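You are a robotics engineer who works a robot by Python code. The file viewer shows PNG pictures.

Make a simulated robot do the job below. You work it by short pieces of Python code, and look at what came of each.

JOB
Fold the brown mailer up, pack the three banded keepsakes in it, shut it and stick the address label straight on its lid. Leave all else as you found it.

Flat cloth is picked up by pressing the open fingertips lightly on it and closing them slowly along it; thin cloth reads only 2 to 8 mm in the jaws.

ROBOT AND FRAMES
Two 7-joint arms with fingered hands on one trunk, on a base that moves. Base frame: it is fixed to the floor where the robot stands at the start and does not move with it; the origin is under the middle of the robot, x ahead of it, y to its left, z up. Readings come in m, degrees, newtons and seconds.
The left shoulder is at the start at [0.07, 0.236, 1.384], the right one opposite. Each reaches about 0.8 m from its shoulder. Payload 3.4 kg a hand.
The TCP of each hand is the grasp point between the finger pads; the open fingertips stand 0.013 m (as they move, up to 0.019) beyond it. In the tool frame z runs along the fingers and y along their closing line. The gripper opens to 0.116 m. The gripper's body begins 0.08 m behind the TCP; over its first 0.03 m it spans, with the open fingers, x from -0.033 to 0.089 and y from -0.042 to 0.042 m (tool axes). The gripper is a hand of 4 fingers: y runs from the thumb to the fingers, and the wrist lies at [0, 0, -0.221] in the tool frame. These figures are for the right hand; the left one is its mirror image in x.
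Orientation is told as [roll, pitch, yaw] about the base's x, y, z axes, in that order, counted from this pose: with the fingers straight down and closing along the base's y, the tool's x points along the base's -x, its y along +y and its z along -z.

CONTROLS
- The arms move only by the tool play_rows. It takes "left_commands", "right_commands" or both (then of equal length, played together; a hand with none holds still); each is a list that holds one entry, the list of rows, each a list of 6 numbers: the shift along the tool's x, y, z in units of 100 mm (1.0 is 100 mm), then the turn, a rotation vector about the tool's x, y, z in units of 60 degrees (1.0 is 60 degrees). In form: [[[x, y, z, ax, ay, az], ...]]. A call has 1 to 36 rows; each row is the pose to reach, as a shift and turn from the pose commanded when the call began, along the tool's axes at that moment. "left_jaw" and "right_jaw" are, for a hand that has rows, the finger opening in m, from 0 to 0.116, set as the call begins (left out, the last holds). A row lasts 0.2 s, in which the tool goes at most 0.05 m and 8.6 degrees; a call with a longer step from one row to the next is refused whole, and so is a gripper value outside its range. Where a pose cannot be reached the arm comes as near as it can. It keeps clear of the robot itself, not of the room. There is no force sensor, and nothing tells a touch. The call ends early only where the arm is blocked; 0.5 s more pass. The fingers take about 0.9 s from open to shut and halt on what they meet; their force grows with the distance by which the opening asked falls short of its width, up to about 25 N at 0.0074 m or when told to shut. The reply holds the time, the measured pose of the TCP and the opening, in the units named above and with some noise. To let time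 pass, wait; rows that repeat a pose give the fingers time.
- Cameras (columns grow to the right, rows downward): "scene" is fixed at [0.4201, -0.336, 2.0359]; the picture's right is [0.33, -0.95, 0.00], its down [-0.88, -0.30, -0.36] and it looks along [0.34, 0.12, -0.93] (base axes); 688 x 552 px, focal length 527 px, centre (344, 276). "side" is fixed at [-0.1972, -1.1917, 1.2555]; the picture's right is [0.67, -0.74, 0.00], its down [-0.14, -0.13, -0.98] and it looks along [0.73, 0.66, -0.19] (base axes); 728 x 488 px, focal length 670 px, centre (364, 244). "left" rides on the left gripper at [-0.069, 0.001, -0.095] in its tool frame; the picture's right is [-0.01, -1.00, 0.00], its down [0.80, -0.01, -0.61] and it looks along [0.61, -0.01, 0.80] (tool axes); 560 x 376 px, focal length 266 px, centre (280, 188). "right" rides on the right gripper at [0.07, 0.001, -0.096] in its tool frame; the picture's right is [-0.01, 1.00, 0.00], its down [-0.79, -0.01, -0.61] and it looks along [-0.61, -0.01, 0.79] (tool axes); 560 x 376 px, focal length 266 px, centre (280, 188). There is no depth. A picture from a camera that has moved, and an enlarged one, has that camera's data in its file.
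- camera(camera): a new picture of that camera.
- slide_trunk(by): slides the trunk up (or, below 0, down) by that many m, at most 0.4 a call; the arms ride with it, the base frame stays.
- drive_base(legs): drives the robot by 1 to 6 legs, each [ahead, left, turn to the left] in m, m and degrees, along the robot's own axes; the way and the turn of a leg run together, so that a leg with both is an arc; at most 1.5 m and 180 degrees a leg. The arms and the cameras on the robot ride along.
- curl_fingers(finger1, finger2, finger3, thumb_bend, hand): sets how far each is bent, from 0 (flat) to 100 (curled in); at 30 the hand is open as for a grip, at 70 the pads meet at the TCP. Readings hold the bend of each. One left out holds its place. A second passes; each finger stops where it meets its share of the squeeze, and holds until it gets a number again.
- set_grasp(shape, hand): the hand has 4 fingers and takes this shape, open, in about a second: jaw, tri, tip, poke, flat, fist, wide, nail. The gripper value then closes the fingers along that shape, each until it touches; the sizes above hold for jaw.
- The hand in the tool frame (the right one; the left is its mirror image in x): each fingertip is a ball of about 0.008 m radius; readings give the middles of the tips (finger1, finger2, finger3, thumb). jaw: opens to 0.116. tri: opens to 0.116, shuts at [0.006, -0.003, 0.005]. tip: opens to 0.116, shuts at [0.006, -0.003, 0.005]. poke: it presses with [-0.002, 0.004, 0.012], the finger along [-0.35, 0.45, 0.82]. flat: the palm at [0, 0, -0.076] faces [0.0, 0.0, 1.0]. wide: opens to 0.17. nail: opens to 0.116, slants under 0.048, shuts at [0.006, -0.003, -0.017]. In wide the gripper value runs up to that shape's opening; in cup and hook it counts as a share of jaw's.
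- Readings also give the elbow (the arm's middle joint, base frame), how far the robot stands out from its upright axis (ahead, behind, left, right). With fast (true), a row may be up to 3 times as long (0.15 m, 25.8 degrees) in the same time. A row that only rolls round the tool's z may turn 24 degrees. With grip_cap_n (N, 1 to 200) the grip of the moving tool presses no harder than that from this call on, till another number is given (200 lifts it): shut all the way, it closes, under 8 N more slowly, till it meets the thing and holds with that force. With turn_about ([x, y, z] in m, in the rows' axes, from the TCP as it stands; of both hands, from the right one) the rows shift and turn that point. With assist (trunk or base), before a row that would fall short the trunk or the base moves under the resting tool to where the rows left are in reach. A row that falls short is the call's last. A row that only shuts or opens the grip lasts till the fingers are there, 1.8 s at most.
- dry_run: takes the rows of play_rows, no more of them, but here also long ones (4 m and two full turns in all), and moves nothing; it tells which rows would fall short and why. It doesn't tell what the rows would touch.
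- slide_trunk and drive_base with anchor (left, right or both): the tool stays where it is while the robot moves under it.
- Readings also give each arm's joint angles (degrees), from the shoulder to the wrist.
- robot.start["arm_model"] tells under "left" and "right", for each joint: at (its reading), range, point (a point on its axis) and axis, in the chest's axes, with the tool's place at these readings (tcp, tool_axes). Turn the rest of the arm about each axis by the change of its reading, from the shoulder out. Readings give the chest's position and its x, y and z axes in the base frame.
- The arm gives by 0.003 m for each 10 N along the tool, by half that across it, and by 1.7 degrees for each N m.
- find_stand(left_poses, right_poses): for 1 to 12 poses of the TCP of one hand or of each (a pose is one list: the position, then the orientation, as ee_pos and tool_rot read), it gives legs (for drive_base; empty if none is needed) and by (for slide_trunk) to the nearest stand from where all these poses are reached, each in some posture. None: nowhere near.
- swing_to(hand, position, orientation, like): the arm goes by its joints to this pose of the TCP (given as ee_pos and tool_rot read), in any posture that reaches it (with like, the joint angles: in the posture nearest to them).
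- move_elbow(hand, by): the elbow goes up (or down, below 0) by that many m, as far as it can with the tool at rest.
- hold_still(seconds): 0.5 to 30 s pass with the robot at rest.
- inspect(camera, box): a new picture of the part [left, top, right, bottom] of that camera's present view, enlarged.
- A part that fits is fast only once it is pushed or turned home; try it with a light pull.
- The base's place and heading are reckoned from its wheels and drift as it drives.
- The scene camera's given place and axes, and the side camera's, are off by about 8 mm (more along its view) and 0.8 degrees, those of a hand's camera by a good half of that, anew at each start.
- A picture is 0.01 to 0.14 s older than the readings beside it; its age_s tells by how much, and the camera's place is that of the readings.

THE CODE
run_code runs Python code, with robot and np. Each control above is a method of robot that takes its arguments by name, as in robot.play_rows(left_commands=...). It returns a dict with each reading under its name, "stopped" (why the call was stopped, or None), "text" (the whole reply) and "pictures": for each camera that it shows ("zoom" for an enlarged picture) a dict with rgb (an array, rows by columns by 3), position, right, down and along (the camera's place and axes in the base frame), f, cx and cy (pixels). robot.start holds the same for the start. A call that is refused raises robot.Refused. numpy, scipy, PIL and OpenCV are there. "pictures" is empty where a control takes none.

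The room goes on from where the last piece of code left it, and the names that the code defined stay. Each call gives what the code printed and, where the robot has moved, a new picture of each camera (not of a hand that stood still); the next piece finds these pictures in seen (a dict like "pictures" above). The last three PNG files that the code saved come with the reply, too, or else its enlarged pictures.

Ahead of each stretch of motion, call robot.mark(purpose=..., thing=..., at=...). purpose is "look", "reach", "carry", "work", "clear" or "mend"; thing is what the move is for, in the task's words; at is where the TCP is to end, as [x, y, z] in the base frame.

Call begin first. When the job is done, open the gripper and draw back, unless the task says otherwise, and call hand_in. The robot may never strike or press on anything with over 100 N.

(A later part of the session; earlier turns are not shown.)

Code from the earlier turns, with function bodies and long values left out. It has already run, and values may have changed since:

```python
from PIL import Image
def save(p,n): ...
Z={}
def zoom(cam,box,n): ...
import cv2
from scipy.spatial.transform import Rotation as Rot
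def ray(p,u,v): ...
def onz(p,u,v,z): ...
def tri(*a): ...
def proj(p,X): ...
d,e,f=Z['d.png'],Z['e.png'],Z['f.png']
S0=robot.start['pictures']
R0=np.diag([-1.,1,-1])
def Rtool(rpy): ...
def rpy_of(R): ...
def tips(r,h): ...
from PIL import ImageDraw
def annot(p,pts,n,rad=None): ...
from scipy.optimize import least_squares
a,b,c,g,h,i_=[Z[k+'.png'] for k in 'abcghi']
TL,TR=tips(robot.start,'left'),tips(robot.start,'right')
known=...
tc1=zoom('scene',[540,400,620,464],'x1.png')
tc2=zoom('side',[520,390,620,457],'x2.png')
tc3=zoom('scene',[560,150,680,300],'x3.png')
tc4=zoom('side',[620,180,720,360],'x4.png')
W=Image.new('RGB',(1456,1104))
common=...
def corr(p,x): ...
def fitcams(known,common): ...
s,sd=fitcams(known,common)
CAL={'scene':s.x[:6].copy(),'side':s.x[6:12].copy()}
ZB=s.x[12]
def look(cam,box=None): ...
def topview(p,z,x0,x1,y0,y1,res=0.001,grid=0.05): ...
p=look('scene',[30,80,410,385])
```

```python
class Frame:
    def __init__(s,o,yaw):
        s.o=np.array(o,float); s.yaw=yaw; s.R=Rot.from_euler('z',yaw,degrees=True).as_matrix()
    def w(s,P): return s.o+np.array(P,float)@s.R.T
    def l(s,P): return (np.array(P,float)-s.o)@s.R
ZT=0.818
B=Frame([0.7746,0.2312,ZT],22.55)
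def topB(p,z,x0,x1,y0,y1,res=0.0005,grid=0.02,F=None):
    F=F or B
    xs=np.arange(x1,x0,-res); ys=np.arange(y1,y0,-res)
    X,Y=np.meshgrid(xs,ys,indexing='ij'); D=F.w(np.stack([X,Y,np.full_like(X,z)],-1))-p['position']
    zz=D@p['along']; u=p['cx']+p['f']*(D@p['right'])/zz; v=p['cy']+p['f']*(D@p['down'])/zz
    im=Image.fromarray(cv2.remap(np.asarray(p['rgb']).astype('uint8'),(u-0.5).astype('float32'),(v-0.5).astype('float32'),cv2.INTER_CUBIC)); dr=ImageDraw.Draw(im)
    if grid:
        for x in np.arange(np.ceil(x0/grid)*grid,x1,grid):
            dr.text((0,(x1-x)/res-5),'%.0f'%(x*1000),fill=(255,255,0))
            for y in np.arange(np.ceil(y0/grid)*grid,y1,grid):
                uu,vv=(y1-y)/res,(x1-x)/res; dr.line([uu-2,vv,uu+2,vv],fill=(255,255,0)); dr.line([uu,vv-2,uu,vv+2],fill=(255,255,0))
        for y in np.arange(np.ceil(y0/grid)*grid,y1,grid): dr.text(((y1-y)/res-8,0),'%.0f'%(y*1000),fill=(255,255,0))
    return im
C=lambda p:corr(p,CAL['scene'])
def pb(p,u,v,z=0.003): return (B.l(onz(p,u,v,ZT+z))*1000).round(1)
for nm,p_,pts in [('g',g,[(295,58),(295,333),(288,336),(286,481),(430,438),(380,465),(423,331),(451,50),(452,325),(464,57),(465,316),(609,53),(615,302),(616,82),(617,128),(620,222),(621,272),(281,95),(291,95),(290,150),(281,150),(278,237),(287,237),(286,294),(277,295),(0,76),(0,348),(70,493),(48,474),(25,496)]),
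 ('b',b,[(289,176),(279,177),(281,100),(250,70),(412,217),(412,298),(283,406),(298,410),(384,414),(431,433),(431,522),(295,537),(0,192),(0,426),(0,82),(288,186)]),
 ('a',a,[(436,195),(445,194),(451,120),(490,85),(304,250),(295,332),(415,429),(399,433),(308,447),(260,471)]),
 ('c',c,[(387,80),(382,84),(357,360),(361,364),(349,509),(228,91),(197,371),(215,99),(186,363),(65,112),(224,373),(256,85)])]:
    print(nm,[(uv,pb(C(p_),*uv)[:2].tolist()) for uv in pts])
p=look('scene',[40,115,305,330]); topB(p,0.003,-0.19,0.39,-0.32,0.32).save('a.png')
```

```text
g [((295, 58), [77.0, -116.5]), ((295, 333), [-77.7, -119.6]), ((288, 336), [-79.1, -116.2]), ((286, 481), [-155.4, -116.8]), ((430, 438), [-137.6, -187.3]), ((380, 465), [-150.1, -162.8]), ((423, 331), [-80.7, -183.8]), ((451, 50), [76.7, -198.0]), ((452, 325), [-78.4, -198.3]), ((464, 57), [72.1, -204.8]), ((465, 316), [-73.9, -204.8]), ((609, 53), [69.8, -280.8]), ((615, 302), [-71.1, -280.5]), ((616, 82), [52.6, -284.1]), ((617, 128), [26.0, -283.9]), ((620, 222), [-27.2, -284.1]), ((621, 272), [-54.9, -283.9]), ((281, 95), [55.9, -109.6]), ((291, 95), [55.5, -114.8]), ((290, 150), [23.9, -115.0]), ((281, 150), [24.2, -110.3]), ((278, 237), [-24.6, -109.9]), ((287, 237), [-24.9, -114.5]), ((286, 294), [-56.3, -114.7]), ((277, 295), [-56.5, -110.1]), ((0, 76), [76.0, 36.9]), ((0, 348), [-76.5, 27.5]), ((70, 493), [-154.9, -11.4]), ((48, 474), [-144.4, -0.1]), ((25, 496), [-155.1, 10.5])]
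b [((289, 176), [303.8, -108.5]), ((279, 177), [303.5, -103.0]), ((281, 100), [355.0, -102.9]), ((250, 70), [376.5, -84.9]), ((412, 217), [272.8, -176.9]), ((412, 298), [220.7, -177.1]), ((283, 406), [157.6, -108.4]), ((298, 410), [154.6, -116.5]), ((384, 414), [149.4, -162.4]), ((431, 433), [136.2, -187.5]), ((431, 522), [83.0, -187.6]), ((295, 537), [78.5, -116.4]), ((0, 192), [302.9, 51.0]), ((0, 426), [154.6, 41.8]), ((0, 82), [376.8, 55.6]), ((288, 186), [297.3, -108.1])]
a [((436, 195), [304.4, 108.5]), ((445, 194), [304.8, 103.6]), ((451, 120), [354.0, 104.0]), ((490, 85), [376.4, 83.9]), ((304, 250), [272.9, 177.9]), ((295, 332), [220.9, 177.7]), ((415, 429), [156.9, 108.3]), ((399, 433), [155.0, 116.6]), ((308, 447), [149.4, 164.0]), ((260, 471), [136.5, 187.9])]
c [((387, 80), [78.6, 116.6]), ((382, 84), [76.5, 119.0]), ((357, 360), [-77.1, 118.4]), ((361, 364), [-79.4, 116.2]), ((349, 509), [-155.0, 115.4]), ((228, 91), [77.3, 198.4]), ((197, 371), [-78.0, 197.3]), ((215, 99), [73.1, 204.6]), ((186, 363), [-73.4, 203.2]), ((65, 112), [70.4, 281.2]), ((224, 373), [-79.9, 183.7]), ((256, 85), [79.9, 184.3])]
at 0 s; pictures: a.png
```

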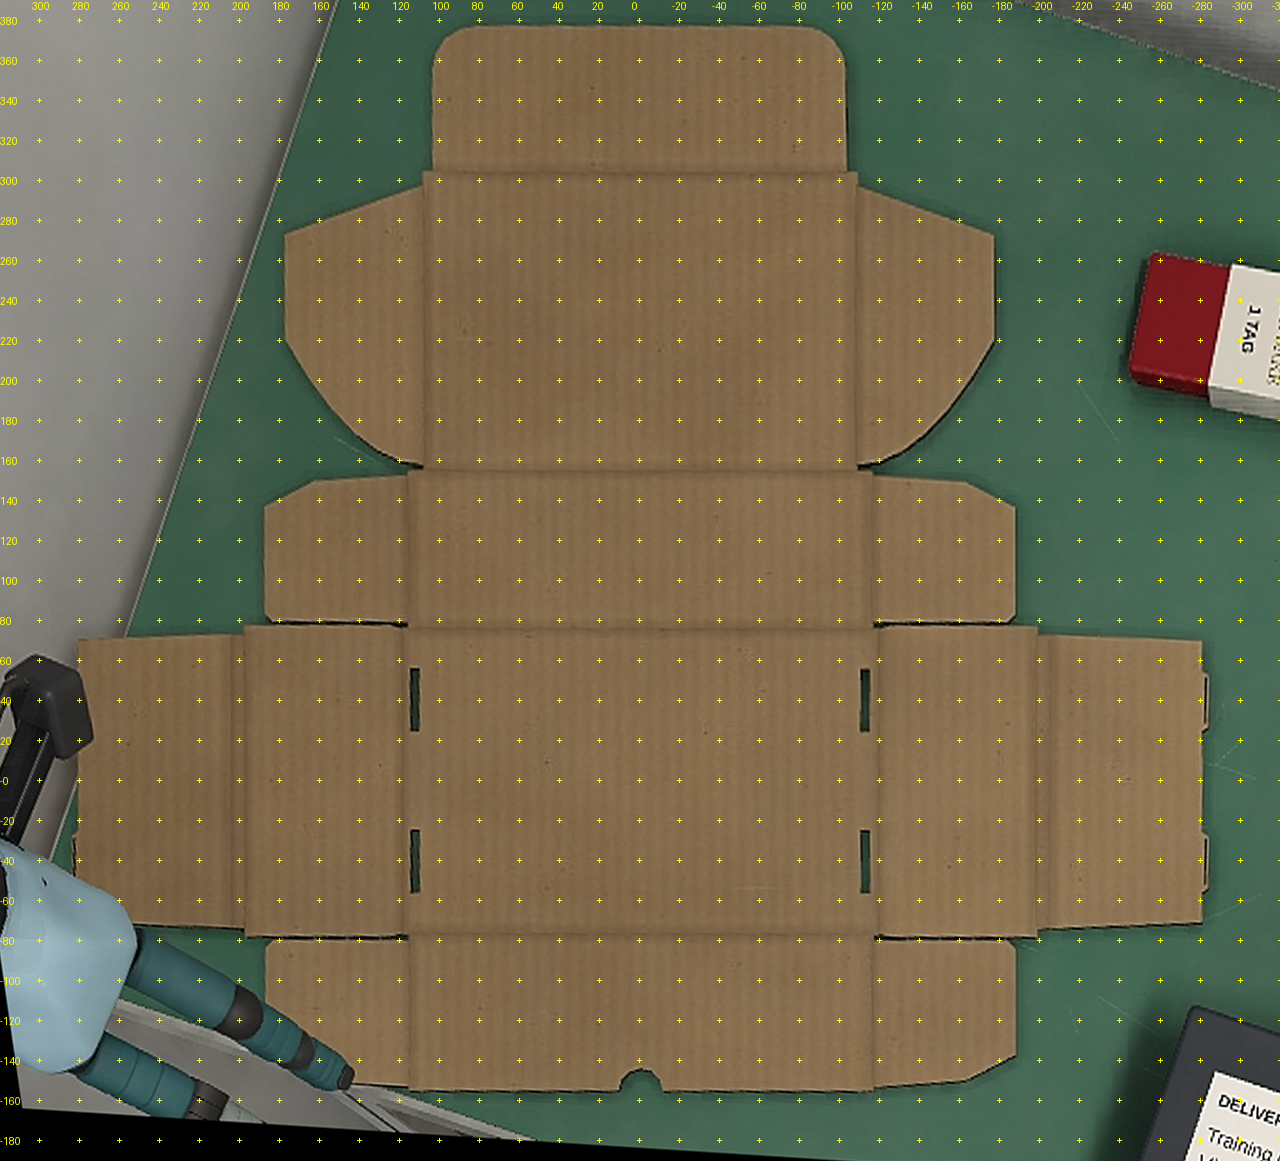

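```python
sc=look('scene'); sd_=look('side'); lf=robot.camera(camera='left')['pictures']['left']
for uv in [(138,390),(110,440),(80,505),(55,545)]: print('floor/wall',uv,onz(sc,*uv,0))
for uv in [(203,62),(220,140),(240,230)]: print('left cam floor',uv,onz(lf,*uv,0))
print('corner',tri((sc,110,52),(sd_,253,130)))
o,dv=ray(sc,110,52); o2,d2=ray(sd_,253,130)
A=np.array([dv[:2],-d2[:2]]).T; t=np.linalg.solve(A,(o2-o)[:2]); print('room corner xy',o+dv*t[0])
for uv in [(141,103),(75,243),(120,322),(578,443)]: print('table',onz(sc,*uv,ZT))
p1=look('side',[315,195,375,235]); save(p1,'a.png')
p2=look('scene',[0,300,260,552]); save(p2,'b.png')
p3=look('side',[0,0,300,488]); save(p3,'c.png')
```

```text
floor/wall (138, 390) [0.4832 0.5028 0.    ]
floor/wall (110, 440) [0.2848 0.5165 0.    ]
floor/wall (80, 505) [0.0535 0.5117 0.    ]
floor/wall (55, 545) [-0.0866  0.5302  0.    ]
left cam floor (203, 62) [0.3249 0.5502 0.    ]
left cam floor (220, 140) [-0.0381  0.5249  0.    ]
left cam floor (240, 230) [-0.6874  0.4771  0.    ]
corner (array([1.0475, 0.3859, 1.1928]), [0.0002, 0.0002])
room corner xy [1.0423 0.3796 1.2   ]
table [1.1897 0.5313 0.818 ]
table [0.7364 0.4882 0.818 ]
table [0.5855 0.2815 0.818 ]
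table [ 0.6637 -0.8122  0.818 ]
at 0 s; pictures: a.png, b.png, c.png
```

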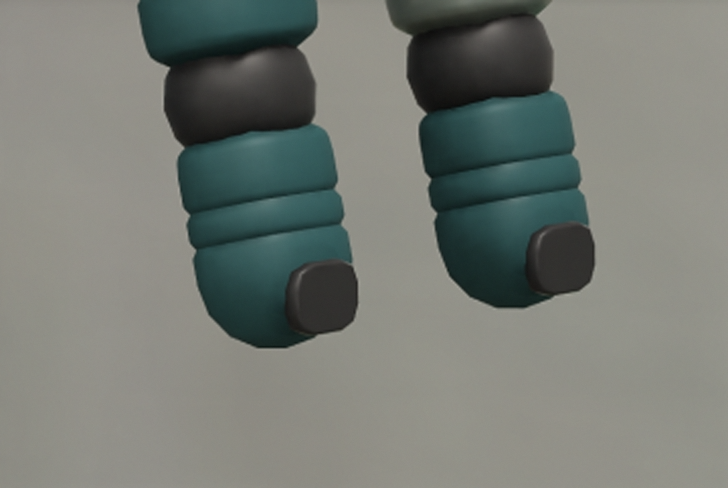

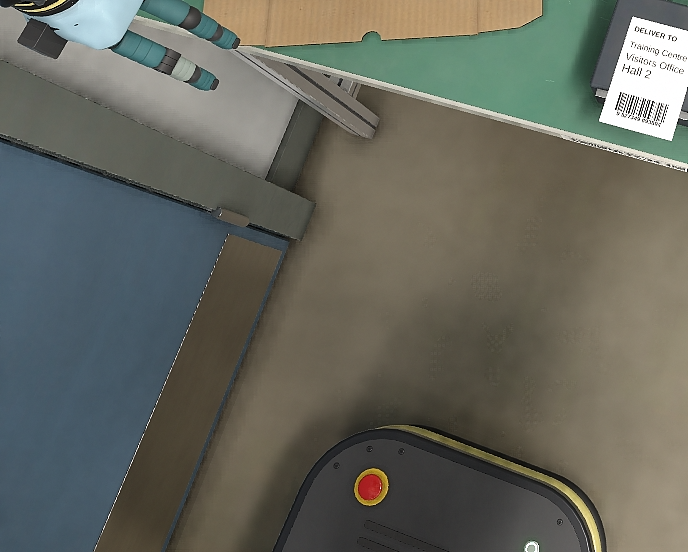

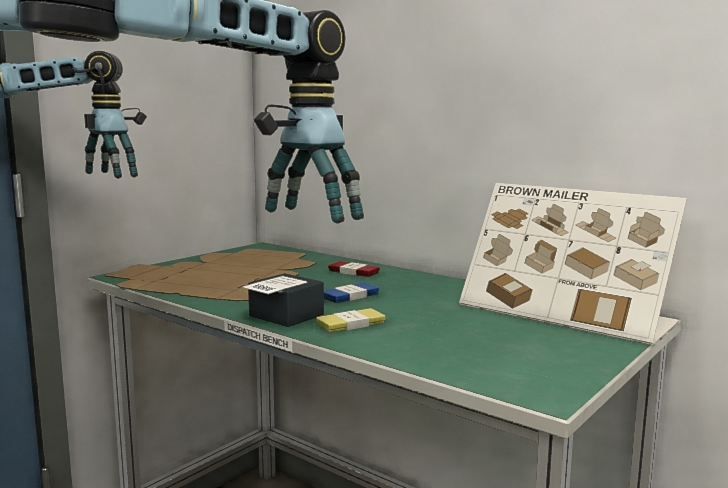

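```python
AM=robot.start['arm_model']
def fk(h,q):
    m=AM[h]; R=np.eye(3); t=np.zeros(3); P=[];A=[]
    for k in range(7):
        p=np.array(m['point'][k]); a=np.array(m['axis'][k]); a=a/np.linalg.norm(a)
        P.append(R@p+t); A.append(R@a)
        Rk=Rot.from_rotvec(a*np.radians(q[k]-m['at'][k])).as_matrix()
        t=R@(p-Rk@p)+t; R=R@Rk
    return R@np.array(m['tcp'])+t, R@np.array(m['tool_axes']).T, np.array(P), np.array(A)
def ik(h,pos,R,chest,q0,w=0.02):
    cp,cR=chest; pl=cR.T@(pos-cp); Rl=cR.T@R; rg=np.array(AM[h]['range'],float); q=np.array(q0,float); mid=rg.mean(1); half=(rg[:,1]-rg[:,0])/2
    for it in range(80):
        p,Rr,P,A=fk(h,q); e=np.r_[pl-p,0.25*Rot.from_matrix(Rl@Rr.T).as_rotvec()]
        J=np.r_[np.cross(A,p-P).T,0.25*A.T]; Ji=J.T@np.linalg.inv(J@J.T+1e-4*np.eye(6))
        g=-((q-mid)/half)**5*0.15
        dq=Ji@e+(np.eye(7)-Ji@J)@g*(it<65); dq*=min(1,0.3/(abs(dq).max()+1e-9)); q=np.clip(q+np.degrees(dq),rg[:,0]+1,rg[:,1]-1)
        if it>65 and np.linalg.norm(e)<2e-4: break
    return q,np.linalg.norm(e),cp+cR@P[3]
def chest_at(x,y,hd,z): 
    R=Rot.from_euler('z',hd,degrees=True).as_matrix(); return np.array([x,y,z])+R@[0.004,0,0],R
def unit(v): v=np.array(v,float); return v/np.linalg.norm(v)
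def ori(z,x=None,y=None):
    z=unit(z)
    if x is not None: x=np.array(x,float); x=unit(x-z*(x@z)); y=np.cross(z,x)
    else: y=np.array(y,float); y=unit(y-z*(y@z)); x=np.cross(y,z)
    return np.array([x,y,z]).T
def sd(a): return np.sin(np.radians(a))
def cd(a): return np.cos(np.radians(a))
tests={'left':[('frontwall flat camL',(-165,60,0),ori((cd(15),0,-sd(15)),x=(0,-1,0))),('frontwall up camL',(-100,60,65),ori((0,0,-1),x=(0,-1,0))),('over camL',(-65,60,55),ori((-sd(25),0,-cd(25)),x=(0,-1,0))),
 ('frontwall flat camR',(-165,60,0),ori((cd(15),0,-sd(15)),x=(0,1,0))),('frontwall up camR',(-100,60,65),ori((0,0,-1),x=(0,1,0))),
 ('left wall pinch camfront',(-25,115,30),ori((0,0,-1),x=(1,0,0))),('left wall pinch camback',(-25,115,30),ori((0,0,-1),x=(-1,0,0))),('left flap',(-25,220,30),ori((.7,0,-.7),x=(.7,0,.7)))],
 'right':[('press',(0,-30,15),ori((0,0,-1),x=(-1,0,0))),('back under',(90,-110,60),ori((0.3,cd(15),-sd(15)),x=(1,0,0))),('back up',(50,-110,55),ori((0.3,cd(20),-sd(20)),x=(0,0,1))),('flap',(-25,-275,20),ori((0.2,.7,-.7),x=(-1,0,0))),('wall',(-25,-115,30),ori((0,0,-1),x=(-1,0,0)))]}
q0={h:robot.start[h+'_joint angles'] for h in('left','right')}
for st in [(0.38,-0.08,35,1.30),(0.40,-0.10,30,1.25)]:
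    ch=chest_at(*st); print(st,[ (ch[0]+ch[1]@[0.0665,s_*0.236,0]).round(3) for s_ in(1,-1)])
    for h_ in tests:
        for nm,P,R in tests[h_]:
            q,er,el=ik(h_,B.w(np.array(P)/1000),B.R@R,ch,q0[h_]); print(' ',h_,nm,q.round(0),round(er,4),el.round(2))
```

```text
(0.38, -0.08, 35, 1.3) [array([0.302, 0.154, 1.3  ]), array([ 0.573, -0.233,  1.3  ])]
  left frontwall flat camL [ -21.   31.  -49.   94. -102.  -41.  -57.] 0.0 [0.17 0.22 1.06]
  left frontwall up camL [  65.   35.  -96.   99. -114.   74.   56.] 0.0 [0.4  0.39 1.2 ]
  left over camL [ 68.  10. -98.  50. -87.  89.  29.] 0.0 [0.5  0.31 1.19]
  left frontwall flat camR [  68.  -13. -146.  104. -163.  106.   -7.] 0.1909 [0.54 0.23 1.18]
  left frontwall up camR [  70.   34. -102.   99. -111.   71. -122.] 0.0 [0.41 0.39 1.21]
  left left wall pinch camfront [  59.   28.  -86.   73. -113.   72.  125.] 0.0 [0.42 0.37 1.17]
  left left wall pinch camback [  64.   28.  -94.   73. -108.   69.  -53.] 0.0 [0.43 0.37 1.19]
  left left flap [  -6.   22.  -10.   97. -159.   43.   90.] 0.0 [0.25 0.24 1.04]
  right press [  58.    2.  -87.   52. -117.   73.  156.] 0.0 [ 0.75 -0.08  1.16]
  right back under [  61.   31. -120.   55. -132.  -44.   23.] 0.0 [ 0.81 -0.21  1.17]
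  right back up [ 44.  42. -90.  72.  14.  26. 129.] 0.0 [ 0.79 -0.28  1.14]
  right flap [ 23.  68. -67.  94. -56.  23.  85.] 0.0 [ 0.76 -0.4   1.19]
  right wall [  48.   23.  -75.   82. -127.   82.  159.] 0.0 [ 0.78 -0.18  1.13]
(0.4, -0.1, 30, 1.25) [array([0.343, 0.14 , 1.25 ]), array([ 0.579, -0.269,  1.25 ])]
  left frontwall flat camL [  75.   -8. -146.  121. -163.  114.  171.] 0.1731 [0.59 0.22 1.16]
  left frontwall up camL [  66.   50.  -90.  114. -111.   79.   58.] 0.0 [0.4  0.4  1.17]
  left over camL [  75.   29. -100.   74.  -82.   90.   37.] 0.0 [0.5  0.36 1.18]
  left frontwall flat camR [  79.  -17. -146.  125. -163.  114.    7.] 0.2498 [0.6  0.18 1.18]
  left frontwall up camR [  72.   50.  -97.  114. -109.   76. -121.] 0.0 [0.41 0.4  1.19]
  left left wall pinch camfront [  59.   45.  -80.   90. -112.   78.  128.] 0.0 [0.42 0.38 1.14]
  left left wall pinch camback [  66.   45.  -90.   90. -107.   74.  -50.] 0.0 [0.42 0.39 1.16]
  left left flap [ -15.   32.   -0.  110. -152.   47.   95.] 0.0 [0.24 0.25 1.02]
  right press [  65.   -9.  -90.   48. -111.   76.  156.] 0.0 [ 0.75 -0.09  1.14]
  right back under [  69.   29. -121.   66. -130.  -35.   22.] 0.0 [ 0.83 -0.25  1.15]
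  right back up [  58.   39. -101.   81.   24.   18.  126.] 0.0 [ 0.82 -0.3   1.12]
  right flap [ 32.  66. -70. 104. -78.  27. 111.] 0.0 [ 0.77 -0.43  1.14]
  right wall [  57.   14.  -80.   81. -121.   86.  163.] 0.0 [ 0.8  -0.19  1.11]
at 0 s; pictures: none, as the robot has not moved
```

```python
CS=lambda p:corr(p,CAL['side'])
print('yellow top',tri((C(d),650,201),(CS(f),686,313)),tri((C(d),499,404),(CS(f),437,358)),tri((C(d),405,338),(CS(f),382,320)))
print('disp',[onz(C(d),*uv,0.892).round(4) for uv in[(137,110),(371,170),(305,381),(70,318)]])
zk=0.838
KS={'yellow':[onz(C(d),*uv,zk) for uv in[(556,133),(652,200),(499,405),(403,338)]],
'blue':[onz(C(e),*uv,zk) for uv in[(367,308),(448,345),(353,514),(271,476)]],
'red':[onz(C(e),*uv,zk) for uv in[(137,59),(330,82),(318,157),(123,134)]]}
for k,v in KS.items():
    v=np.array(v); print(k,v.mean(0),[round(np.linalg.norm(v[j]-v[j-1]),4) for j in range(4)],[round(np.degrees(np.arctan2(*(v[j]-v[j-1])[1::-1])),1) for j in range(4)])
p=look('scene',[60,270,330,400]); topview(p,ZT,0.53,0.85,-0.22,0.52,res=0.0006,grid=0.02).save('a.png')
p=look('side',[310,300,395,345]); save(p,'b.png'); Z['ky']=p
```

```text
yellow top (array([ 0.8112, -0.333 ,  0.8353]), [0.0003, 0.0003]) (array([ 0.6876, -0.2928,  0.8338]), [0.0002, 0.0002]) (array([ 0.704 , -0.239 ,  0.8359]), [0.0004, 0.0004])
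disp [array([ 0.7554, -0.0828,  0.892 ]), array([ 0.7634, -0.2008,  0.892 ]), array([ 0.6553, -0.2057,  0.892 ]), array([ 0.648 , -0.0905,  0.892 ])]
yellow [ 0.7574 -0.2855  0.838 ] [np.float64(0.1323), np.float64(0.0595), np.float64(0.131), np.float64(0.0577)] [np.float64(-17.2), np.float64(-107.9), np.float64(162.0), np.float64(73.3)]
blue [ 0.9105 -0.1383  0.838 ] [np.float64(0.1316), np.float64(0.0585), np.float64(0.1311), np.float64(0.0575)] [np.float64(-7.9), np.float64(-98.0), np.float64(171.7), np.float64(82.6)]
red [1.091  0.0204 0.838 ] [np.float64(0.0594), np.float64(0.1326), np.float64(0.0589), np.float64(0.1319)] [np.float64(12.6), np.float64(-78.9), np.float64(-168.1), np.float64(101.3)]
at 0 s; pictures: a.png, b.png
```

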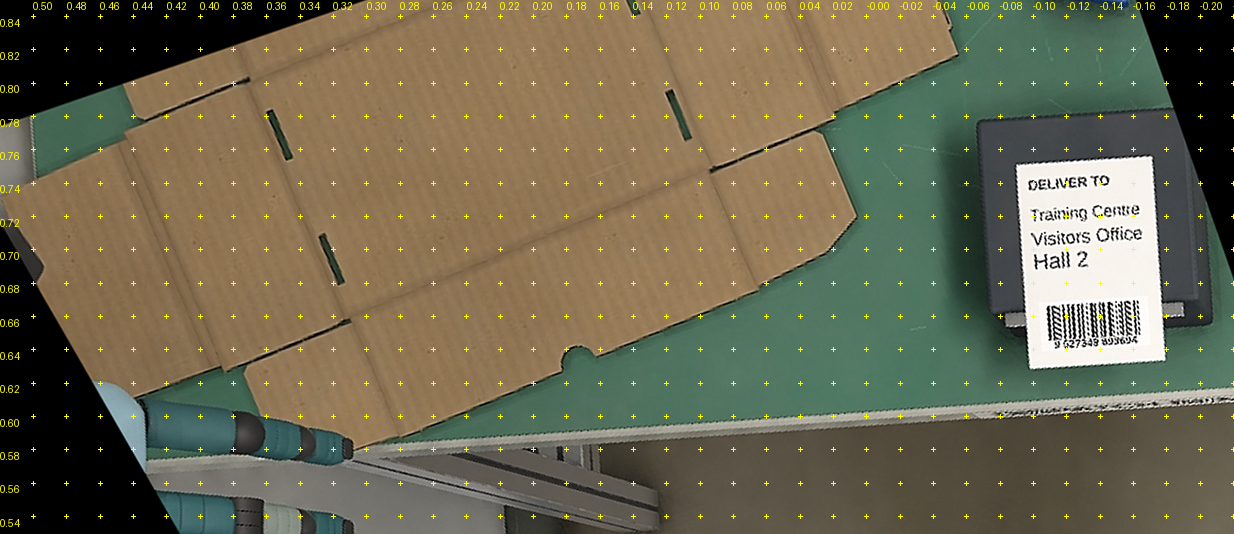

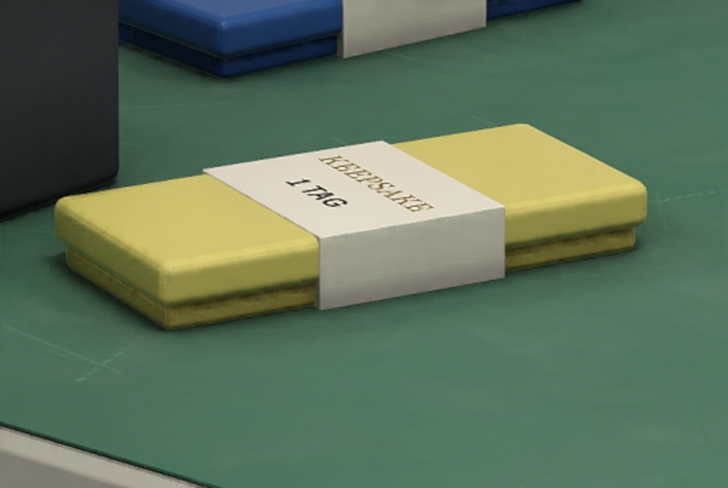

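```python
from scipy.spatial.transform import Slerp
def interp(poses,dl=0.02,da=8):
    out=[poses[0]]
    for (p0,Ra),(p1,Rb) in zip(poses[:-1],poses[1:]):
        rv=Rot.from_matrix(Rb@Ra.T).as_rotvec(); n=int(max(1,np.ceil(np.linalg.norm(p1-p0)/dl),np.ceil(np.degrees(np.linalg.norm(rv))/da)))
        for k in range(1,n+1): out.append((p0+(p1-p0)*k/n,Rot.from_rotvec(rv*k/n).as_matrix()@Ra))
    return out
def simpath(h,ch,keys,q=None,F=None):
    q=np.array(q if q is not None else q0[h],float); p,R,_,_=fk(h,q); cur=(ch[0]+ch[1]@p,ch[1]@R)
    for nm,P,R in keys:
        tgt=(F.w(np.array(P)/1000),F.R@R); worst=0; ey=-9
        for pp,RR in interp([cur,tgt],0.06,20)[1:]:
            q,er,el=ik(h,pp,RR,ch,q); worst=max(worst,er); ey=max(ey,el[1])
        cur=tgt; print('  ',h,nm,q.round(0),'err',round(worst,3),'elb',el.round(2),round(ey,2))
B2=Frame([0.73,0.231,ZT],22.5)
KL=[('under',(-140,85,5),ori((cd(40),0,-sd(40)),x=(0,-1,0))),('up',(-55,60,65),ori((0,0,-1),x=(0,-1,0))),('over',(-25,50,55),ori((-sd(15),0,-cd(15)),x=(0,-1,0))),('lift',(-76,45,130),ori((sd(20),0,-cd(20)),x=(0,-1,0))),('lflap',(0,180,20),ori((0.3,-.4,-.7),x=(-1,0,0))),('lwall',(0,20,30),ori((0,0,-1),x=(-1,0,0)))]
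KR=[('press',(70,-55,15),ori((0,0,-1),x=(0,-1,0))),('pre',(115,-230,70),ori((0.2,cd(15),-sd(15)),x=(1,0,0))),('back under',(115,-150,45),ori((0.2,cd(15),-sd(15)),x=(1,0,0))),('back up',(60,-150,45),ori((0,cd(20),-sd(20)),x=(-.4,0,1))),('flap',(0,-275,20),ori((0.2,.7,-.7),x=(1,0,0))),('wall',(0,-115,30),ori((0,0,-1),x=(1,0,0)))]
for st in [(0.39,-0.09,42,1.25),(0.36,-0.10,35,1.22),(0.42,-0.13,50,1.25)]:
    ch=chest_at(*st); print(st,[ (ch[0]+ch[1]@[0.0665,s_*0.236,0]).round(3) for s_ in(1,-1)])
    simpath('left',ch,KL,F=B2); simpath('right',ch,KR,F=B2)
```

```text
(0.39, -0.09, 42, 1.25) [array([0.284, 0.133, 1.25 ]), array([ 0.6  , -0.218,  1.25 ])]
   left under [ -43.  -11.   -4.  125. -162.   38.  -39.] err 0.008 elb [ 0.2  -0.02  1.04] 0.4
   left up [  76.   31.  -99.   98. -105.   76.   51.] err 0.034 elb [0.39 0.38 1.18] 0.39
   left over [  76.   14. -101.   68.  -88.   85.   36.] err 0.0 elb [0.46 0.34 1.18] 0.34
   left lift [  80.   42. -100.  126. -124.   74.   70.] err 0.0 elb [0.34 0.4  1.21] 0.4
   left lflap [ 49.  48. -72.  79. -82.  49. -90.] err 0.0 elb [0.28 0.38 1.12] 0.4
   left lwall [  72.   15.  -99.   77. -104.   73.  -44.] err 0.0 elb [0.45 0.34 1.16] 0.38
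   right press [  70.   15.  -97.   66. -103.   72.   74.] err 0.0 elb [ 0.82 -0.08  1.16] -0.08
   right pre [   1.   45.  -16.   79.  -50.   53. -104.] err 0.0 elb [ 0.75 -0.34  1.05] -0.15
   right back under [   8.   33.  -20.   75.  -61.   49. -101.] err 0.0 elb [ 0.74 -0.28  1.02] -0.28
   right back up [   1.   20.   -1.   83.  -89.   71. -171.] err 0.135 elb [ 0.69 -0.26  0.99] -0.25
   right flap [-13.  80. -34. 114. -70.  16. -77.] err 0.053 elb [ 0.78 -0.41  1.18] -0.29
   right wall [  69.   33.  -97.   97. -110.   75.   -2.] err 0.0 elb [ 0.85 -0.16  1.16] -0.16
(0.36, -0.1, 35, 1.22) [array([0.282, 0.134, 1.22 ]), array([ 0.553, -0.253,  1.22 ])]
   left under [ -43.  -20.    1.  131. -163.   43.  -40.] err 0.018 elb [ 0.21 -0.03  1.01] 0.4
   left up [  79.   38.  -97.  101. -101.   78.   52.] err 0.012 elb [0.38 0.39 1.17] 0.39
   left over [  80.   21. -101.   71.  -85.   86.   37.] err 0.0 elb [0.45 0.34 1.17] 0.34
   left lift [  84.   49.  -97.  127. -119.   76.   70.] err 0.0 elb [0.34 0.4  1.2 ] 0.4
   left lflap [ 49.  57. -69.  83. -80.  49. -87.] err 0.0 elb [0.27 0.39 1.11] 0.4
   left lwall [  76.   23.  -98.   80. -101.   75.  -43.] err 0.0 elb [0.45 0.35 1.15] 0.39
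   right press [ 73.  -0. -95.  45. -98.  75.  60.] err 0.0 elb [ 0.75 -0.08  1.14] -0.08
   right pre [  24.   43.  -35.   70.  -47.   55. -101.] err 0.0 elb [ 0.74 -0.33  1.04] -0.16
   right back under [ 26.  31. -35.  65. -57.  50. -99.] err 0.0 elb [ 0.73 -0.28  1.01] -0.28
   right back up [  16.   19.  -11.   74.  -89.   73. -171.] err 0.124 elb [ 0.68 -0.26  0.98] -0.25
   right flap [  9.  69. -40. 108. -83.  34. -65.] err 0.035 elb [ 0.73 -0.43  1.11] -0.3
   right wall [  76.   22.  -99.   86. -102.   75.  -11.] err 0.0 elb [ 0.8  -0.17  1.15] -0.17
(0.42, -0.13, 50, 1.25) [array([0.285, 0.076, 1.25 ]), array([ 0.646, -0.228,  1.25 ])]
   left under [ -35.    1.   -5.  122. -156.   43.  -35.] err 0.0 elb [ 0.2  -0.02  1.01] 0.34
   left up [  76.   27.  -99.   92. -103.   76.   41.] err 0.0 elb [0.37 0.33 1.18] 0.33
   left over [  76.    7. -101.   59.  -89.   86.   26.] err 0.0 elb [0.45 0.28 1.18] 0.28
   left lift [  79.   41.  -98.  121. -121.   71.   58.] err 0.0 elb [0.3  0.35 1.21] 0.35
   left lflap [  54.   36.  -72.   62.  -79.   57. -103.] err 0.0 elb [0.3  0.32 1.12] 0.34
   left lwall [  72.   10.  -99.   70. -103.   73.  -54.] err 0.0 elb [0.43 0.29 1.16] 0.32
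   right press [  70.   20.  -97.   70. -104.   72.   81.] err 0.0 elb [ 0.86 -0.08  1.16] -0.08
   right pre [  57.   72. -110.   90. -142.  -41.   21.] err 0.0 elb [ 0.89 -0.32  1.18] -0.14
   right back under [  57.   59. -110.   85. -131.  -36.   12.] err 0.0 elb [ 0.9  -0.27  1.15] -0.27
   right back up [  68.   60. -122.   92. -142.  -34.  -91.] err 0.0 elb [ 0.91 -0.27  1.18] -0.26
   right flap [ 19.  88. -76. 121. -49.  -2. -90.] err 0.0 elb [ 0.87 -0.39  1.22] -0.3
   right wall [  78.   33. -109.  100.   75.  -67. -171.] err 0.001 elb [ 0.89 -0.13  1.19] -0.13
at 0 s; pictures: none, as the robot has not moved
```

```python
def brief(r):
    print('t',r['t'],'stopped',r['stopped'])
    for h_ in('left','right'):
        if h_+'_ee_pos' in r: print(h_,r[h_+'_ee_pos'],r[h_+'_tool_rot'],'open',r[h_+'_opening'],'q',r[h_+'_joint angles'],'elb',r[h_+'_elbow'])
ps=np.radians(45); al=Rot.from_euler('z',-ps/2).as_matrix()[:2,:2]@np.array([0.40,-0.11])*(ps/2)/np.sin(ps/2); print(al)
robot.mark(purpose='reach',thing='brown mailer',at=[0.607,0.42,1.0])
r=robot.drive_base(legs=[[float(al[0]),float(al[1]),45]]); print(r['text'])
if r['stopped'] is None:
    r=robot.slide_trunk(by=-0.11); print(r['text'])
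LAST=r
```

```text
[ 0.336  -0.2614]
t: 3.5
left_ee_pos: [0.6171, 0.4173, 1.1175]
left_tool_rot: [0.2, 0.1, 44.9]
left_opening: 0.1157
left_shape: jaw
left_bend: [30.0, 30.0, 30.0, 30.0]
left_fingertips: [[-0.019, 0.0664, 0.0049], [0.0195, 0.0654, 0.0049], [0.0185, -0.0655, 0.0059], [-0.0188, -0.066, 0.0051]]
left_joint angles: [65.5, 43.5, -64.0, 89.6, -107.8, 98.1, -49.1]
left_elbow: [0.313, 0.3678, 1.3045]
right_ee_pos: [1.0819, -0.1904, 1.1221]
right_tool_rot: [0.1, 0.1, 45.0]
right_opening: 0.1159
right_shape: jaw
right_bend: [30.0, 30.0, 30.0, 30.0]
right_fingertips: [[0.019, 0.0662, 0.0048], [-0.0188, 0.0665, 0.0049], [-0.0188, -0.0666, 0.0048], [0.019, -0.0658, 0.005]]
right_joint angles: [51.5, 85.3, -55.5, 87.2, -92.7, 85.9, 91.1]
right_elbow: [0.8488, -0.3911, 1.3712]
trunk travel left (down, up): [-0.891, 0.049]
robot x, y, heading: [0.4095, -0.1132, 44.9]
stands out: [0.616, 0.263, 0.48, 0.606]
chest position: [0.4096, -0.11, 1.3851]
chest axes: [[0.7089, 0.7053, -0.0018], [-0.7053, 0.7089, 0.0006], [0.0017, 0.0008, 1.0]]
t: 5.3
left_ee_pos: [0.6174, 0.4173, 1.0092]
left_tool_rot: [0.2, 0.1, 44.9]
left_opening: 0.1157
left_shape: jaw
left_bend: [30.0, 30.0, 30.0, 30.0]
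left_fingertips: [[-0.019, 0.0664, 0.0049], [0.0195, 0.0654, 0.0049], [0.0185, -0.0655, 0.0059], [-0.0188, -0.066, 0.0051]]
left_joint angles: [65.4, 43.4, -64.0, 89.5, -108.0, 98.0, -49.2]
left_elbow: [0.318, 0.367, 1.1983]
right_ee_pos: [1.0835, -0.1915, 1.0123]
right_tool_rot: [0.1, 0.1, 45.0]
right_opening: 0.1159
right_shape: jaw
right_bend: [30.0, 30.0, 30.0, 30.0]
right_fingertips: [[0.019, 0.0662, 0.0048], [-0.0188, 0.0665, 0.0049], [-0.0188, -0.0666, 0.0048], [0.019, -0.0658, 0.005]]
right_joint angles: [51.7, 85.2, -55.8, 87.1, -92.7, 85.8, 91.0]
right_elbow: [0.849, -0.3905, 1.2594]
trunk travel left (down, up): [-0.781, 0.159]
robot x, y, heading: [0.4095, -0.1131, 44.9]
stands out: [0.617, 0.263, 0.479, 0.606]
chest position: [0.4133, -0.111, 1.2758]
chest axes: [[0.7088, 0.7054, -0.0028], [-0.7054, 0.7089, 0.001], [0.0027, 0.0013, 1.0]]
at 5 s; pictures: scene, right, left, side
```

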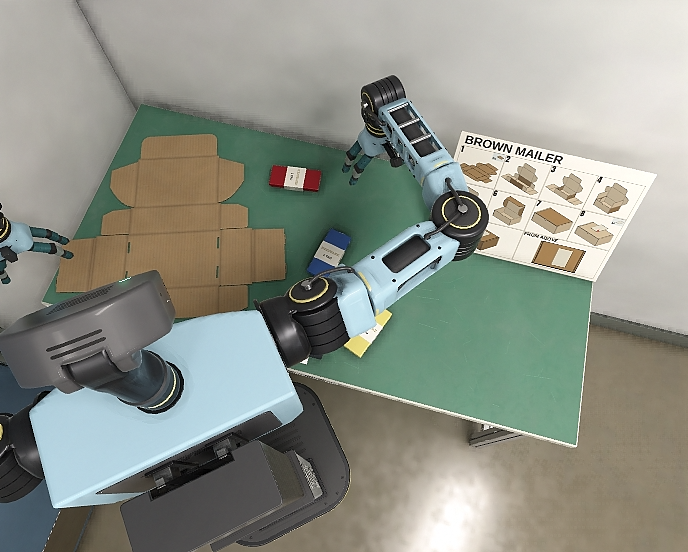

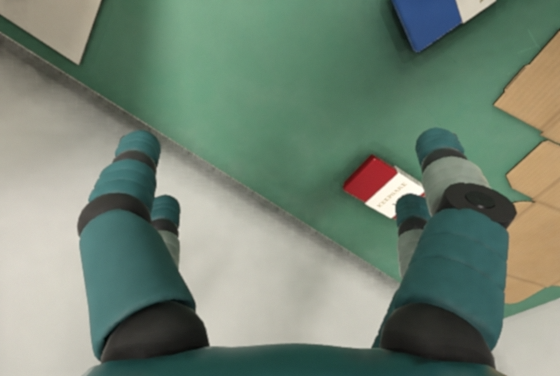

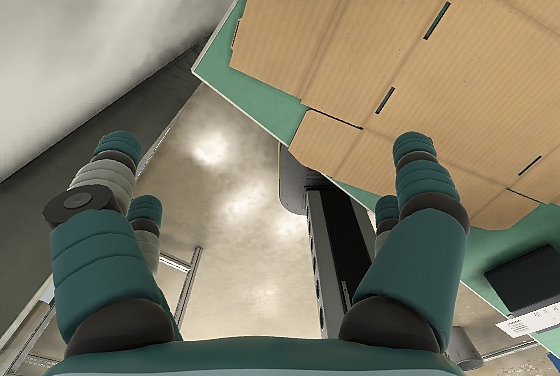

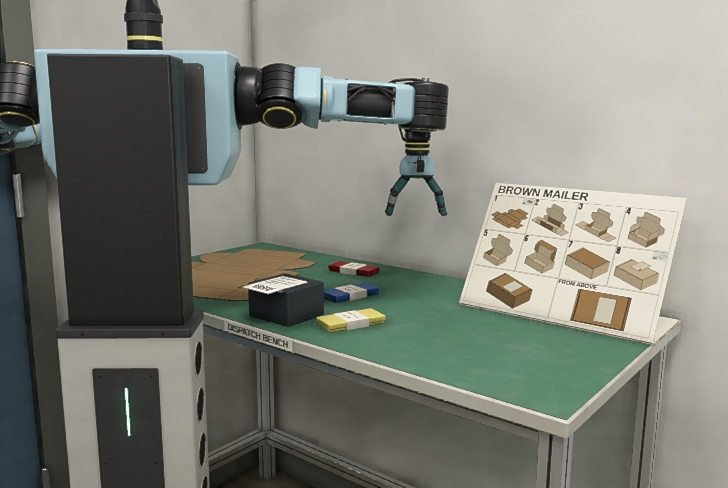

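```python
ims=[]
for n,cam,box,h_ in [('u1','scene',[0,205,110,293],'left'),('u2','scene',[310,120,420,208],'right'),('u3','side',[360,150,480,230],'right')]:
    p=robot.inspect(camera=cam,box=box)['pictures']['zoom']; Z[n]=p; pc=corr(p,CAL[cam])
    T=tips(LAST,h_); print(n,[proj(pc,X).round(1).tolist() for X in T]); annot(pc,T,n,0.008).save(n+'.png')
```

```text
u1 [[14.5, 397.5], [43.6, 491.7], [430.3, 334.4], [401.7, 244.0]]
u2 [[266.0, 394.8], [219.2, 315.4], [538.2, 182.6], [584.7, 260.7]]
u3 [[172.6, 385.4], [164.4, 371.7], [488.2, 372.0], [501.0, 386.3]]
at 5 s; pictures: u1.png, u2.png, u3.png
```

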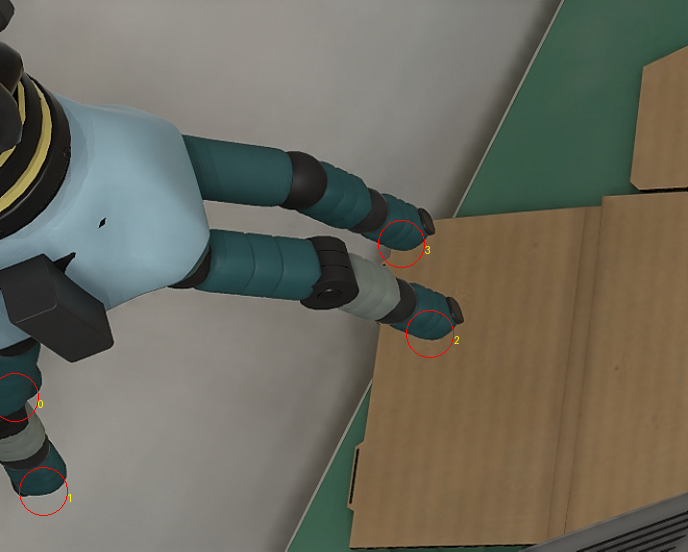

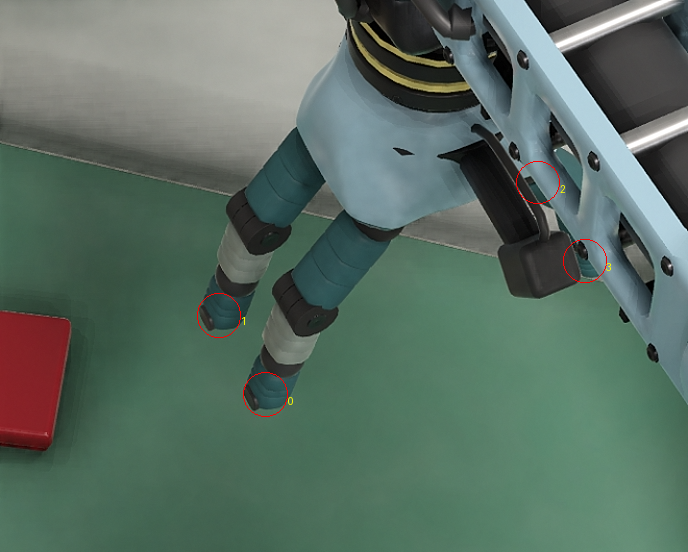

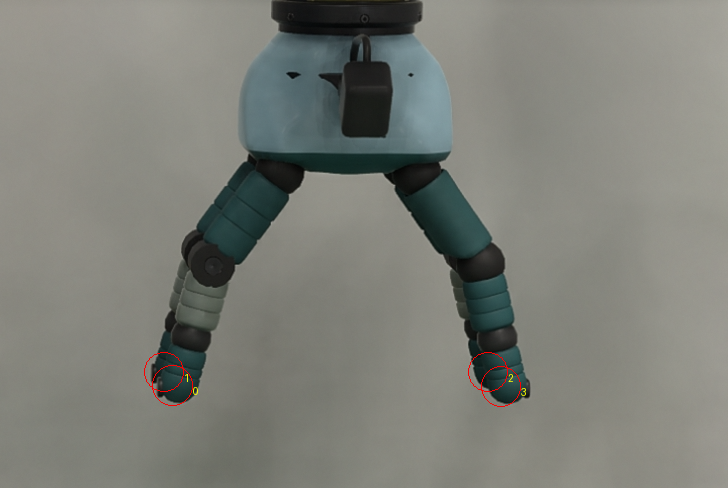

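```python
for cam in('left','right'):
    W=Image.new('RGB',(1120,376))
    for k,box in enumerate([[50,120,230,241],[330,120,510,241]]):
        p=robot.inspect(camera=cam,box=box)['pictures']['zoom']; Z[cam+'tip%d'%k]=p
        T=tips(LAST,cam); print(cam,k,[proj(p,X).round(1).tolist() for X in T]); W.paste(annot(p,T,'',0.008),(560*k,0))
    W.save(cam+'.png')
W=Image.new('RGB',(1120,752))
for k,box in enumerate([[330,0,510,121],[180,20,360,141],[420,130,560,224],[270,90,410,184]]):
    p=robot.inspect(camera='left',box=box)['pictures']['zoom']; Z['lf%d'%k]=p; W.paste(Image.fromarray(p['rgb']),(560*(k%2),376*(k//2)))
W.save('a.png')
```

```text
left 0 [[209.0, 42.5], [303.7, 266.4], [1129.8, 263.1], [1225.1, 51.1]]
left 1 [[-661.0, 42.5], [-566.3, 266.4], [259.8, 263.1], [355.1, 51.1]]
right 0 [[1181.1, 28.6], [1105.2, 245.1], [285.3, 252.3], [200.5, 37.7]]
right 1 [[311.1, 28.6], [235.2, 245.1], [-584.7, 252.3], [-669.5, 37.7]]
at 5 s; pictures: left.png, right.png, a.png
```

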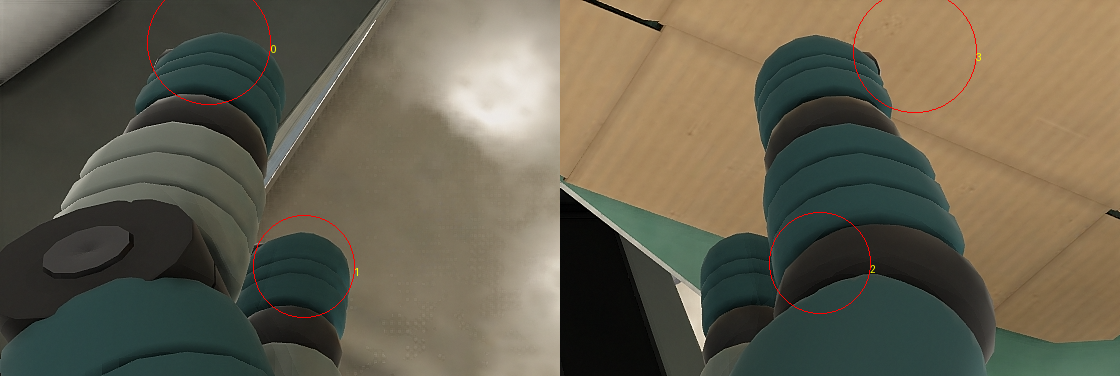

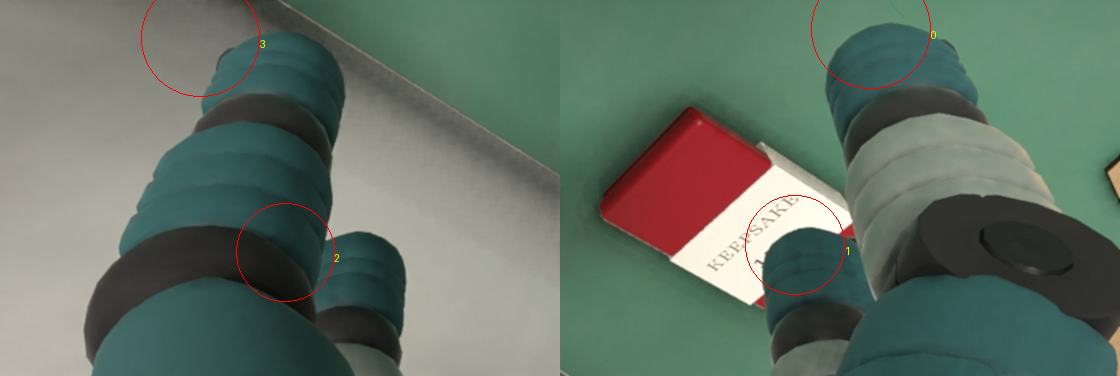

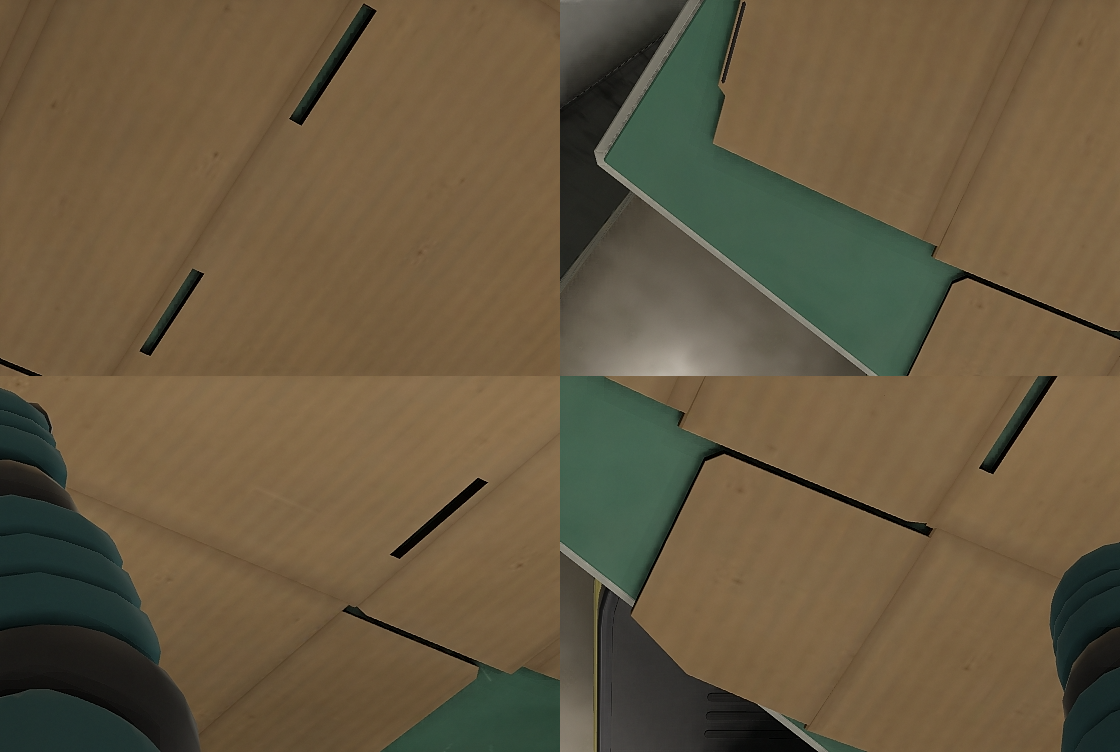

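```python
def toolpose(r,h): return np.array(r[h+'_ee_pos']),Rtool(r[h+'_tool_rot'])
MOUNT={}
for h_ in('left','right'):
    p=Z[h_+'tip0']; t_,R_=toolpose(LAST,h_)
    MOUNT[h_]=(R_.T@(p['position']-t_), R_.T@np.array([p['right'],p['down'],p['along']]).T); print(MOUNT[h_])
def hcorr(p,x):
    q=dict(p); A=np.array([p['right'],p['down'],p['along']]).T
    q['position']=np.array(p['position'])+A@x[:3]; A2=A@Rot.from_rotvec(x[3:6]).as_matrix()
    q['right'],q['down'],q['along']=A2.T; return q
TL2,TR2=tips(LAST,'left'),tips(LAST,'right')
known2=[('scene',Z['u1'],TL2[3],(406,226)),('scene',Z['u1'],TL2[2],(434,314)),('scene',Z['u1'],TL2[1],(40,472)),('scene',Z['u2'],TR2[0],(268,388)),('scene',Z['u2'],TR2[1],(222,308)),('side',Z['u3'],TR2[0],(180,383)),('side',Z['u3'],TR2[3],(508,384))]
hk=[('left',Z['lefttip0'],TL2[0],(218,90)),('left',Z['lefttip0'],TL2[1],(302,280)),('left',Z['lefttip1'],TL2[3],(254,93)),('left',Z['lefttip1'],TL2[2],(187,279)),
('right',Z['righttip0'],TR2[3],(285,90)),('right',Z['righttip0'],TR2[2],(359,279)),('right',Z['righttip1'],TR2[0],(329,84)),('right',Z['righttip1'],TR2[1],(250,274))]
bobs=[('left',Z['lf0'],(56,112.3),(370,6.5)),('left',Z['lf0'],(24.3,112.3),(295,122.5)),('left',Z['lf0'],(-24.5,112.3),(198.5,270.5)),('left',Z['lf0'],(-56.2,112.3),(145,353.5)),
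('left',Z['lf1'],(-70.4,281),(153,143)),('left',Z['lf1'],(-77.6,198),(372,256)),('left',Z['lf2'],(-24.6,-112.3),(483.5,104)),('left',Z['lf2'],(-56.3,-112.3),(394.5,181)),
('left',Z['lf3'],(-137,187.5),(71,238)),('left',Z['lf3'],(-150,163),(128,299)),('left',Z['lf3'],(-155,116.2),(245,351)),
('right',seen['right'],(70,-280.8),(494,106)),('right',seen['right'],(83,-187.6),(531,144)),('right',seen['right'],(136.5,-187.5),(507,174)),('right',seen['right'],(272.8,-177),(506,303))]
bobs+=[('scene',c,(40.1,112.3),(388,146.5)),('scene',c,(-40.3,112.3),(375,291.5)),('scene',g,(40,-112.3),(285.5,122)),('scene',g,(-40.5,-112.3),(282,265.5)),('scene',b,(272.8,-177.3),(412,217)),('scene',a,(272.8,177.3),(304,250)),('scene',g,(70,-280.8),(609,53)),('scene',c,(70.2,281),(65,112))]
def fitall():
    X0=np.array([tri((C(s1[0]),s1[1],s1[2]),(CS(s2[0]),s2[1],s2[2]))[0] for s1,s2,_ in common])
    def res(x):
        cs={'scene':x[:6],'side':x[6:12],'left':x[12:18],'right':x[18:24]}; T=x[24:27]; bx=x[27:30]; zB,zL,scl=x[30:33]; X=x[33:].reshape(-1,3); r=[]
        RT=Rot.from_euler('z',T[2]).as_matrix(); tw=lambda P:RT@(P-[0.4,-0.1,0])+[0.4+T[0],-0.1+T[1],0]
        def cam(k,p):
            if k in('left','right'): return hcorr(p,cs[k])
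            return corr(p,cs[k])
        for k in('scene','side'): r+=list(cs[k][:3]/0.009)+list(cs[k][3:]/np.radians(0.7))
        for k in('left','right'): r+=list(cs[k][:3]/[0.004,0.004,0.008])+list(cs[k][3:]/np.radians(0.4))
        r+=list(T/[0.01,0.01,0.01])+[scl/0.005]
        def ob(k,p,P,uv,sg):
            q=cam(k,p); return list((proj(q,P)-uv)/p['f']*np.linalg.norm(P-q['position'])/sg)
        for k,p,P,uv in known: r+=ob(k,p,tw(P),uv,0.0012)
        for k,p,P,uv in known2: r+=ob(k,p,P,uv,0.0012)
        for k,p,P,uv in hk: r+=ob(k,p,P,uv,0.0006)
        F=Frame([bx[0],bx[1],zB],np.degrees(bx[2]))
        for k,p,P,uv in bobs: r+=ob(k,p,F.w([P[0]/1000*(1+scl),P[1]/1000*(1+scl),0]),uv,0.0015 if k=='right' else 0.0007)
        for (s1,s2,t),P in zip(common,X):
            for k,(p,u,v) in(('scene',s1),('side',s2)): r+=ob(k,p,P,(u,v),0.0008)
            if t=='B': r.append((P[2]-zB)/0.0005)
            if t=='T': r.append((P[2]-zB+0.003)/0.001)
            if t=='L': r.append((P[2]-zL)/0.0005)
        return np.array(r)
    s=least_squares(res,np.r_[CAL['scene'],CAL['side'],np.zeros(15),0.7746,0.2312,np.radians(22.5),0.821,0.894,0,X0.ravel()],loss='soft_l1')
    return s,np.sqrt(np.diag(np.linalg.inv(s.jac.T@s.jac)))
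s2_,sg=fitall(); x=s2_.x
for nm,sl in [('scene',slice(0,6)),('side',slice(6,12)),('left',slice(12,18)),('right',slice(18,24)),('T',slice(24,27)),('box',slice(27,33))]: print(nm,x[sl],sg[sl])
print(np.degrees(x[29])); print(s2_.fun.round(1)[:135]); print(x[33:].reshape(-1,3)[12:])
```

```text
(array([-0.0672,  0.0009, -0.0937]), array([[-0.0079,  0.7951,  0.6064],
       [-0.9999, -0.007 , -0.0036],
       [ 0.0014, -0.6063,  0.7952]]))
(array([ 0.0676,  0.0043, -0.0981]), array([[-0.0107, -0.7939, -0.608 ],
       [ 0.9999, -0.0086, -0.0065],
       [-0.0001, -0.608 ,  0.7939]]))
scene [-0.0088 -0.0018  0.0065 -0.0075 -0.0089  0.0033] [0.0033 0.0026 0.0016 0.0018 0.0024 0.0018]
side [-0.0013 -0.0128 -0.0012 -0.0063 -0.0021  0.0092] [0.0037 0.0023 0.0012 0.0008 0.0012 0.0021]
left [ 0.0059 -0.0034 -0.0134  0.0021  0.0039  0.0058] [0.0005 0.0006 0.0005 0.0038 0.0021 0.0021]
right [-0.0057 -0.0046 -0.009   0.0068 -0.0094  0.0007] [0.0009 0.001  0.0009 0.0069 0.0039 0.0036]
T [-0.0023 -0.0035  0.0072] [0.0011 0.0013 0.0021]
box [ 0.7682  0.2284  0.4013  0.821   0.8942 -0.0034] [0.0007 0.0005 0.0018 0.0007 0.0007 0.0014]
22.99102951015746
[ -1.   -0.2   0.7  -0.6  -0.7   0.3  -0.1  -1.4  -0.1  -0.5  -0.2   0.8   1.5  -0.9  -1.7   0.3   0.6   0.8  -1.4  -1.2  -1.1   1.   -1.3   0.1  -0.2  -0.4
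   0.7  -0.7  -1.2   0.1  -1.    0.2   0.    0.7  -0.   -0.1   0.    0.2  -0.3   0.2   0.2   0.3   0.7   0.1  -0.4  -0.5   0.3  -0.6   1.1   0.2   1.2  -0.4
  -1.2  -0.5  -1.1   0.4   1.1  -0.7   0.6  -0.2   0.5  -0.2  -0.7   0.2  -0.5   0.3   0.4  -0.3   0.7   1.7  -0.1  -0.4  -0.9  -0.5   0.8  -0.3  -1.6   0.9
  -1.   -1.5   1.2   0.4   0.3  -0.    0.3  -0.5   0.    0.1  -0.1  -0.2  -0.3  -0.5   0.6   0.5  -0.1   0.2   0.3   0.   -0.4   0.5  -1.8  -0.8  -0.2   1.4
  -0.1   0.7  14.3  -0.6  -0.2   3.6 -82.9 -77.2   0.8   0.3   0.8  -0.1  -0.2   0.4  -0.    0.2  -0.2  -0.3  -0.   -0.1  -0.6  -0.2   0.1   0.5   0.3  -0.4
  -0.5   0.6   0.3   0.1  -0.3]
[[ 0.6122 -0.1157  0.8942]
 [ 0.6178 -0.1919  0.8941]
 [ 0.732  -0.1828  0.8943]
 [ 0.7266 -0.1068  0.8943]
 [ 0.6595 -0.8116  0.8178]
 [ 1.1779  0.5276  0.8175]
 [ 1.2099 -0.7749  1.0846]
 [ 1.0615 -0.7859  0.8236]
 [ 1.1945 -0.767   1.058 ]]
at 5 s; pictures: none, as the robot has not moved
```

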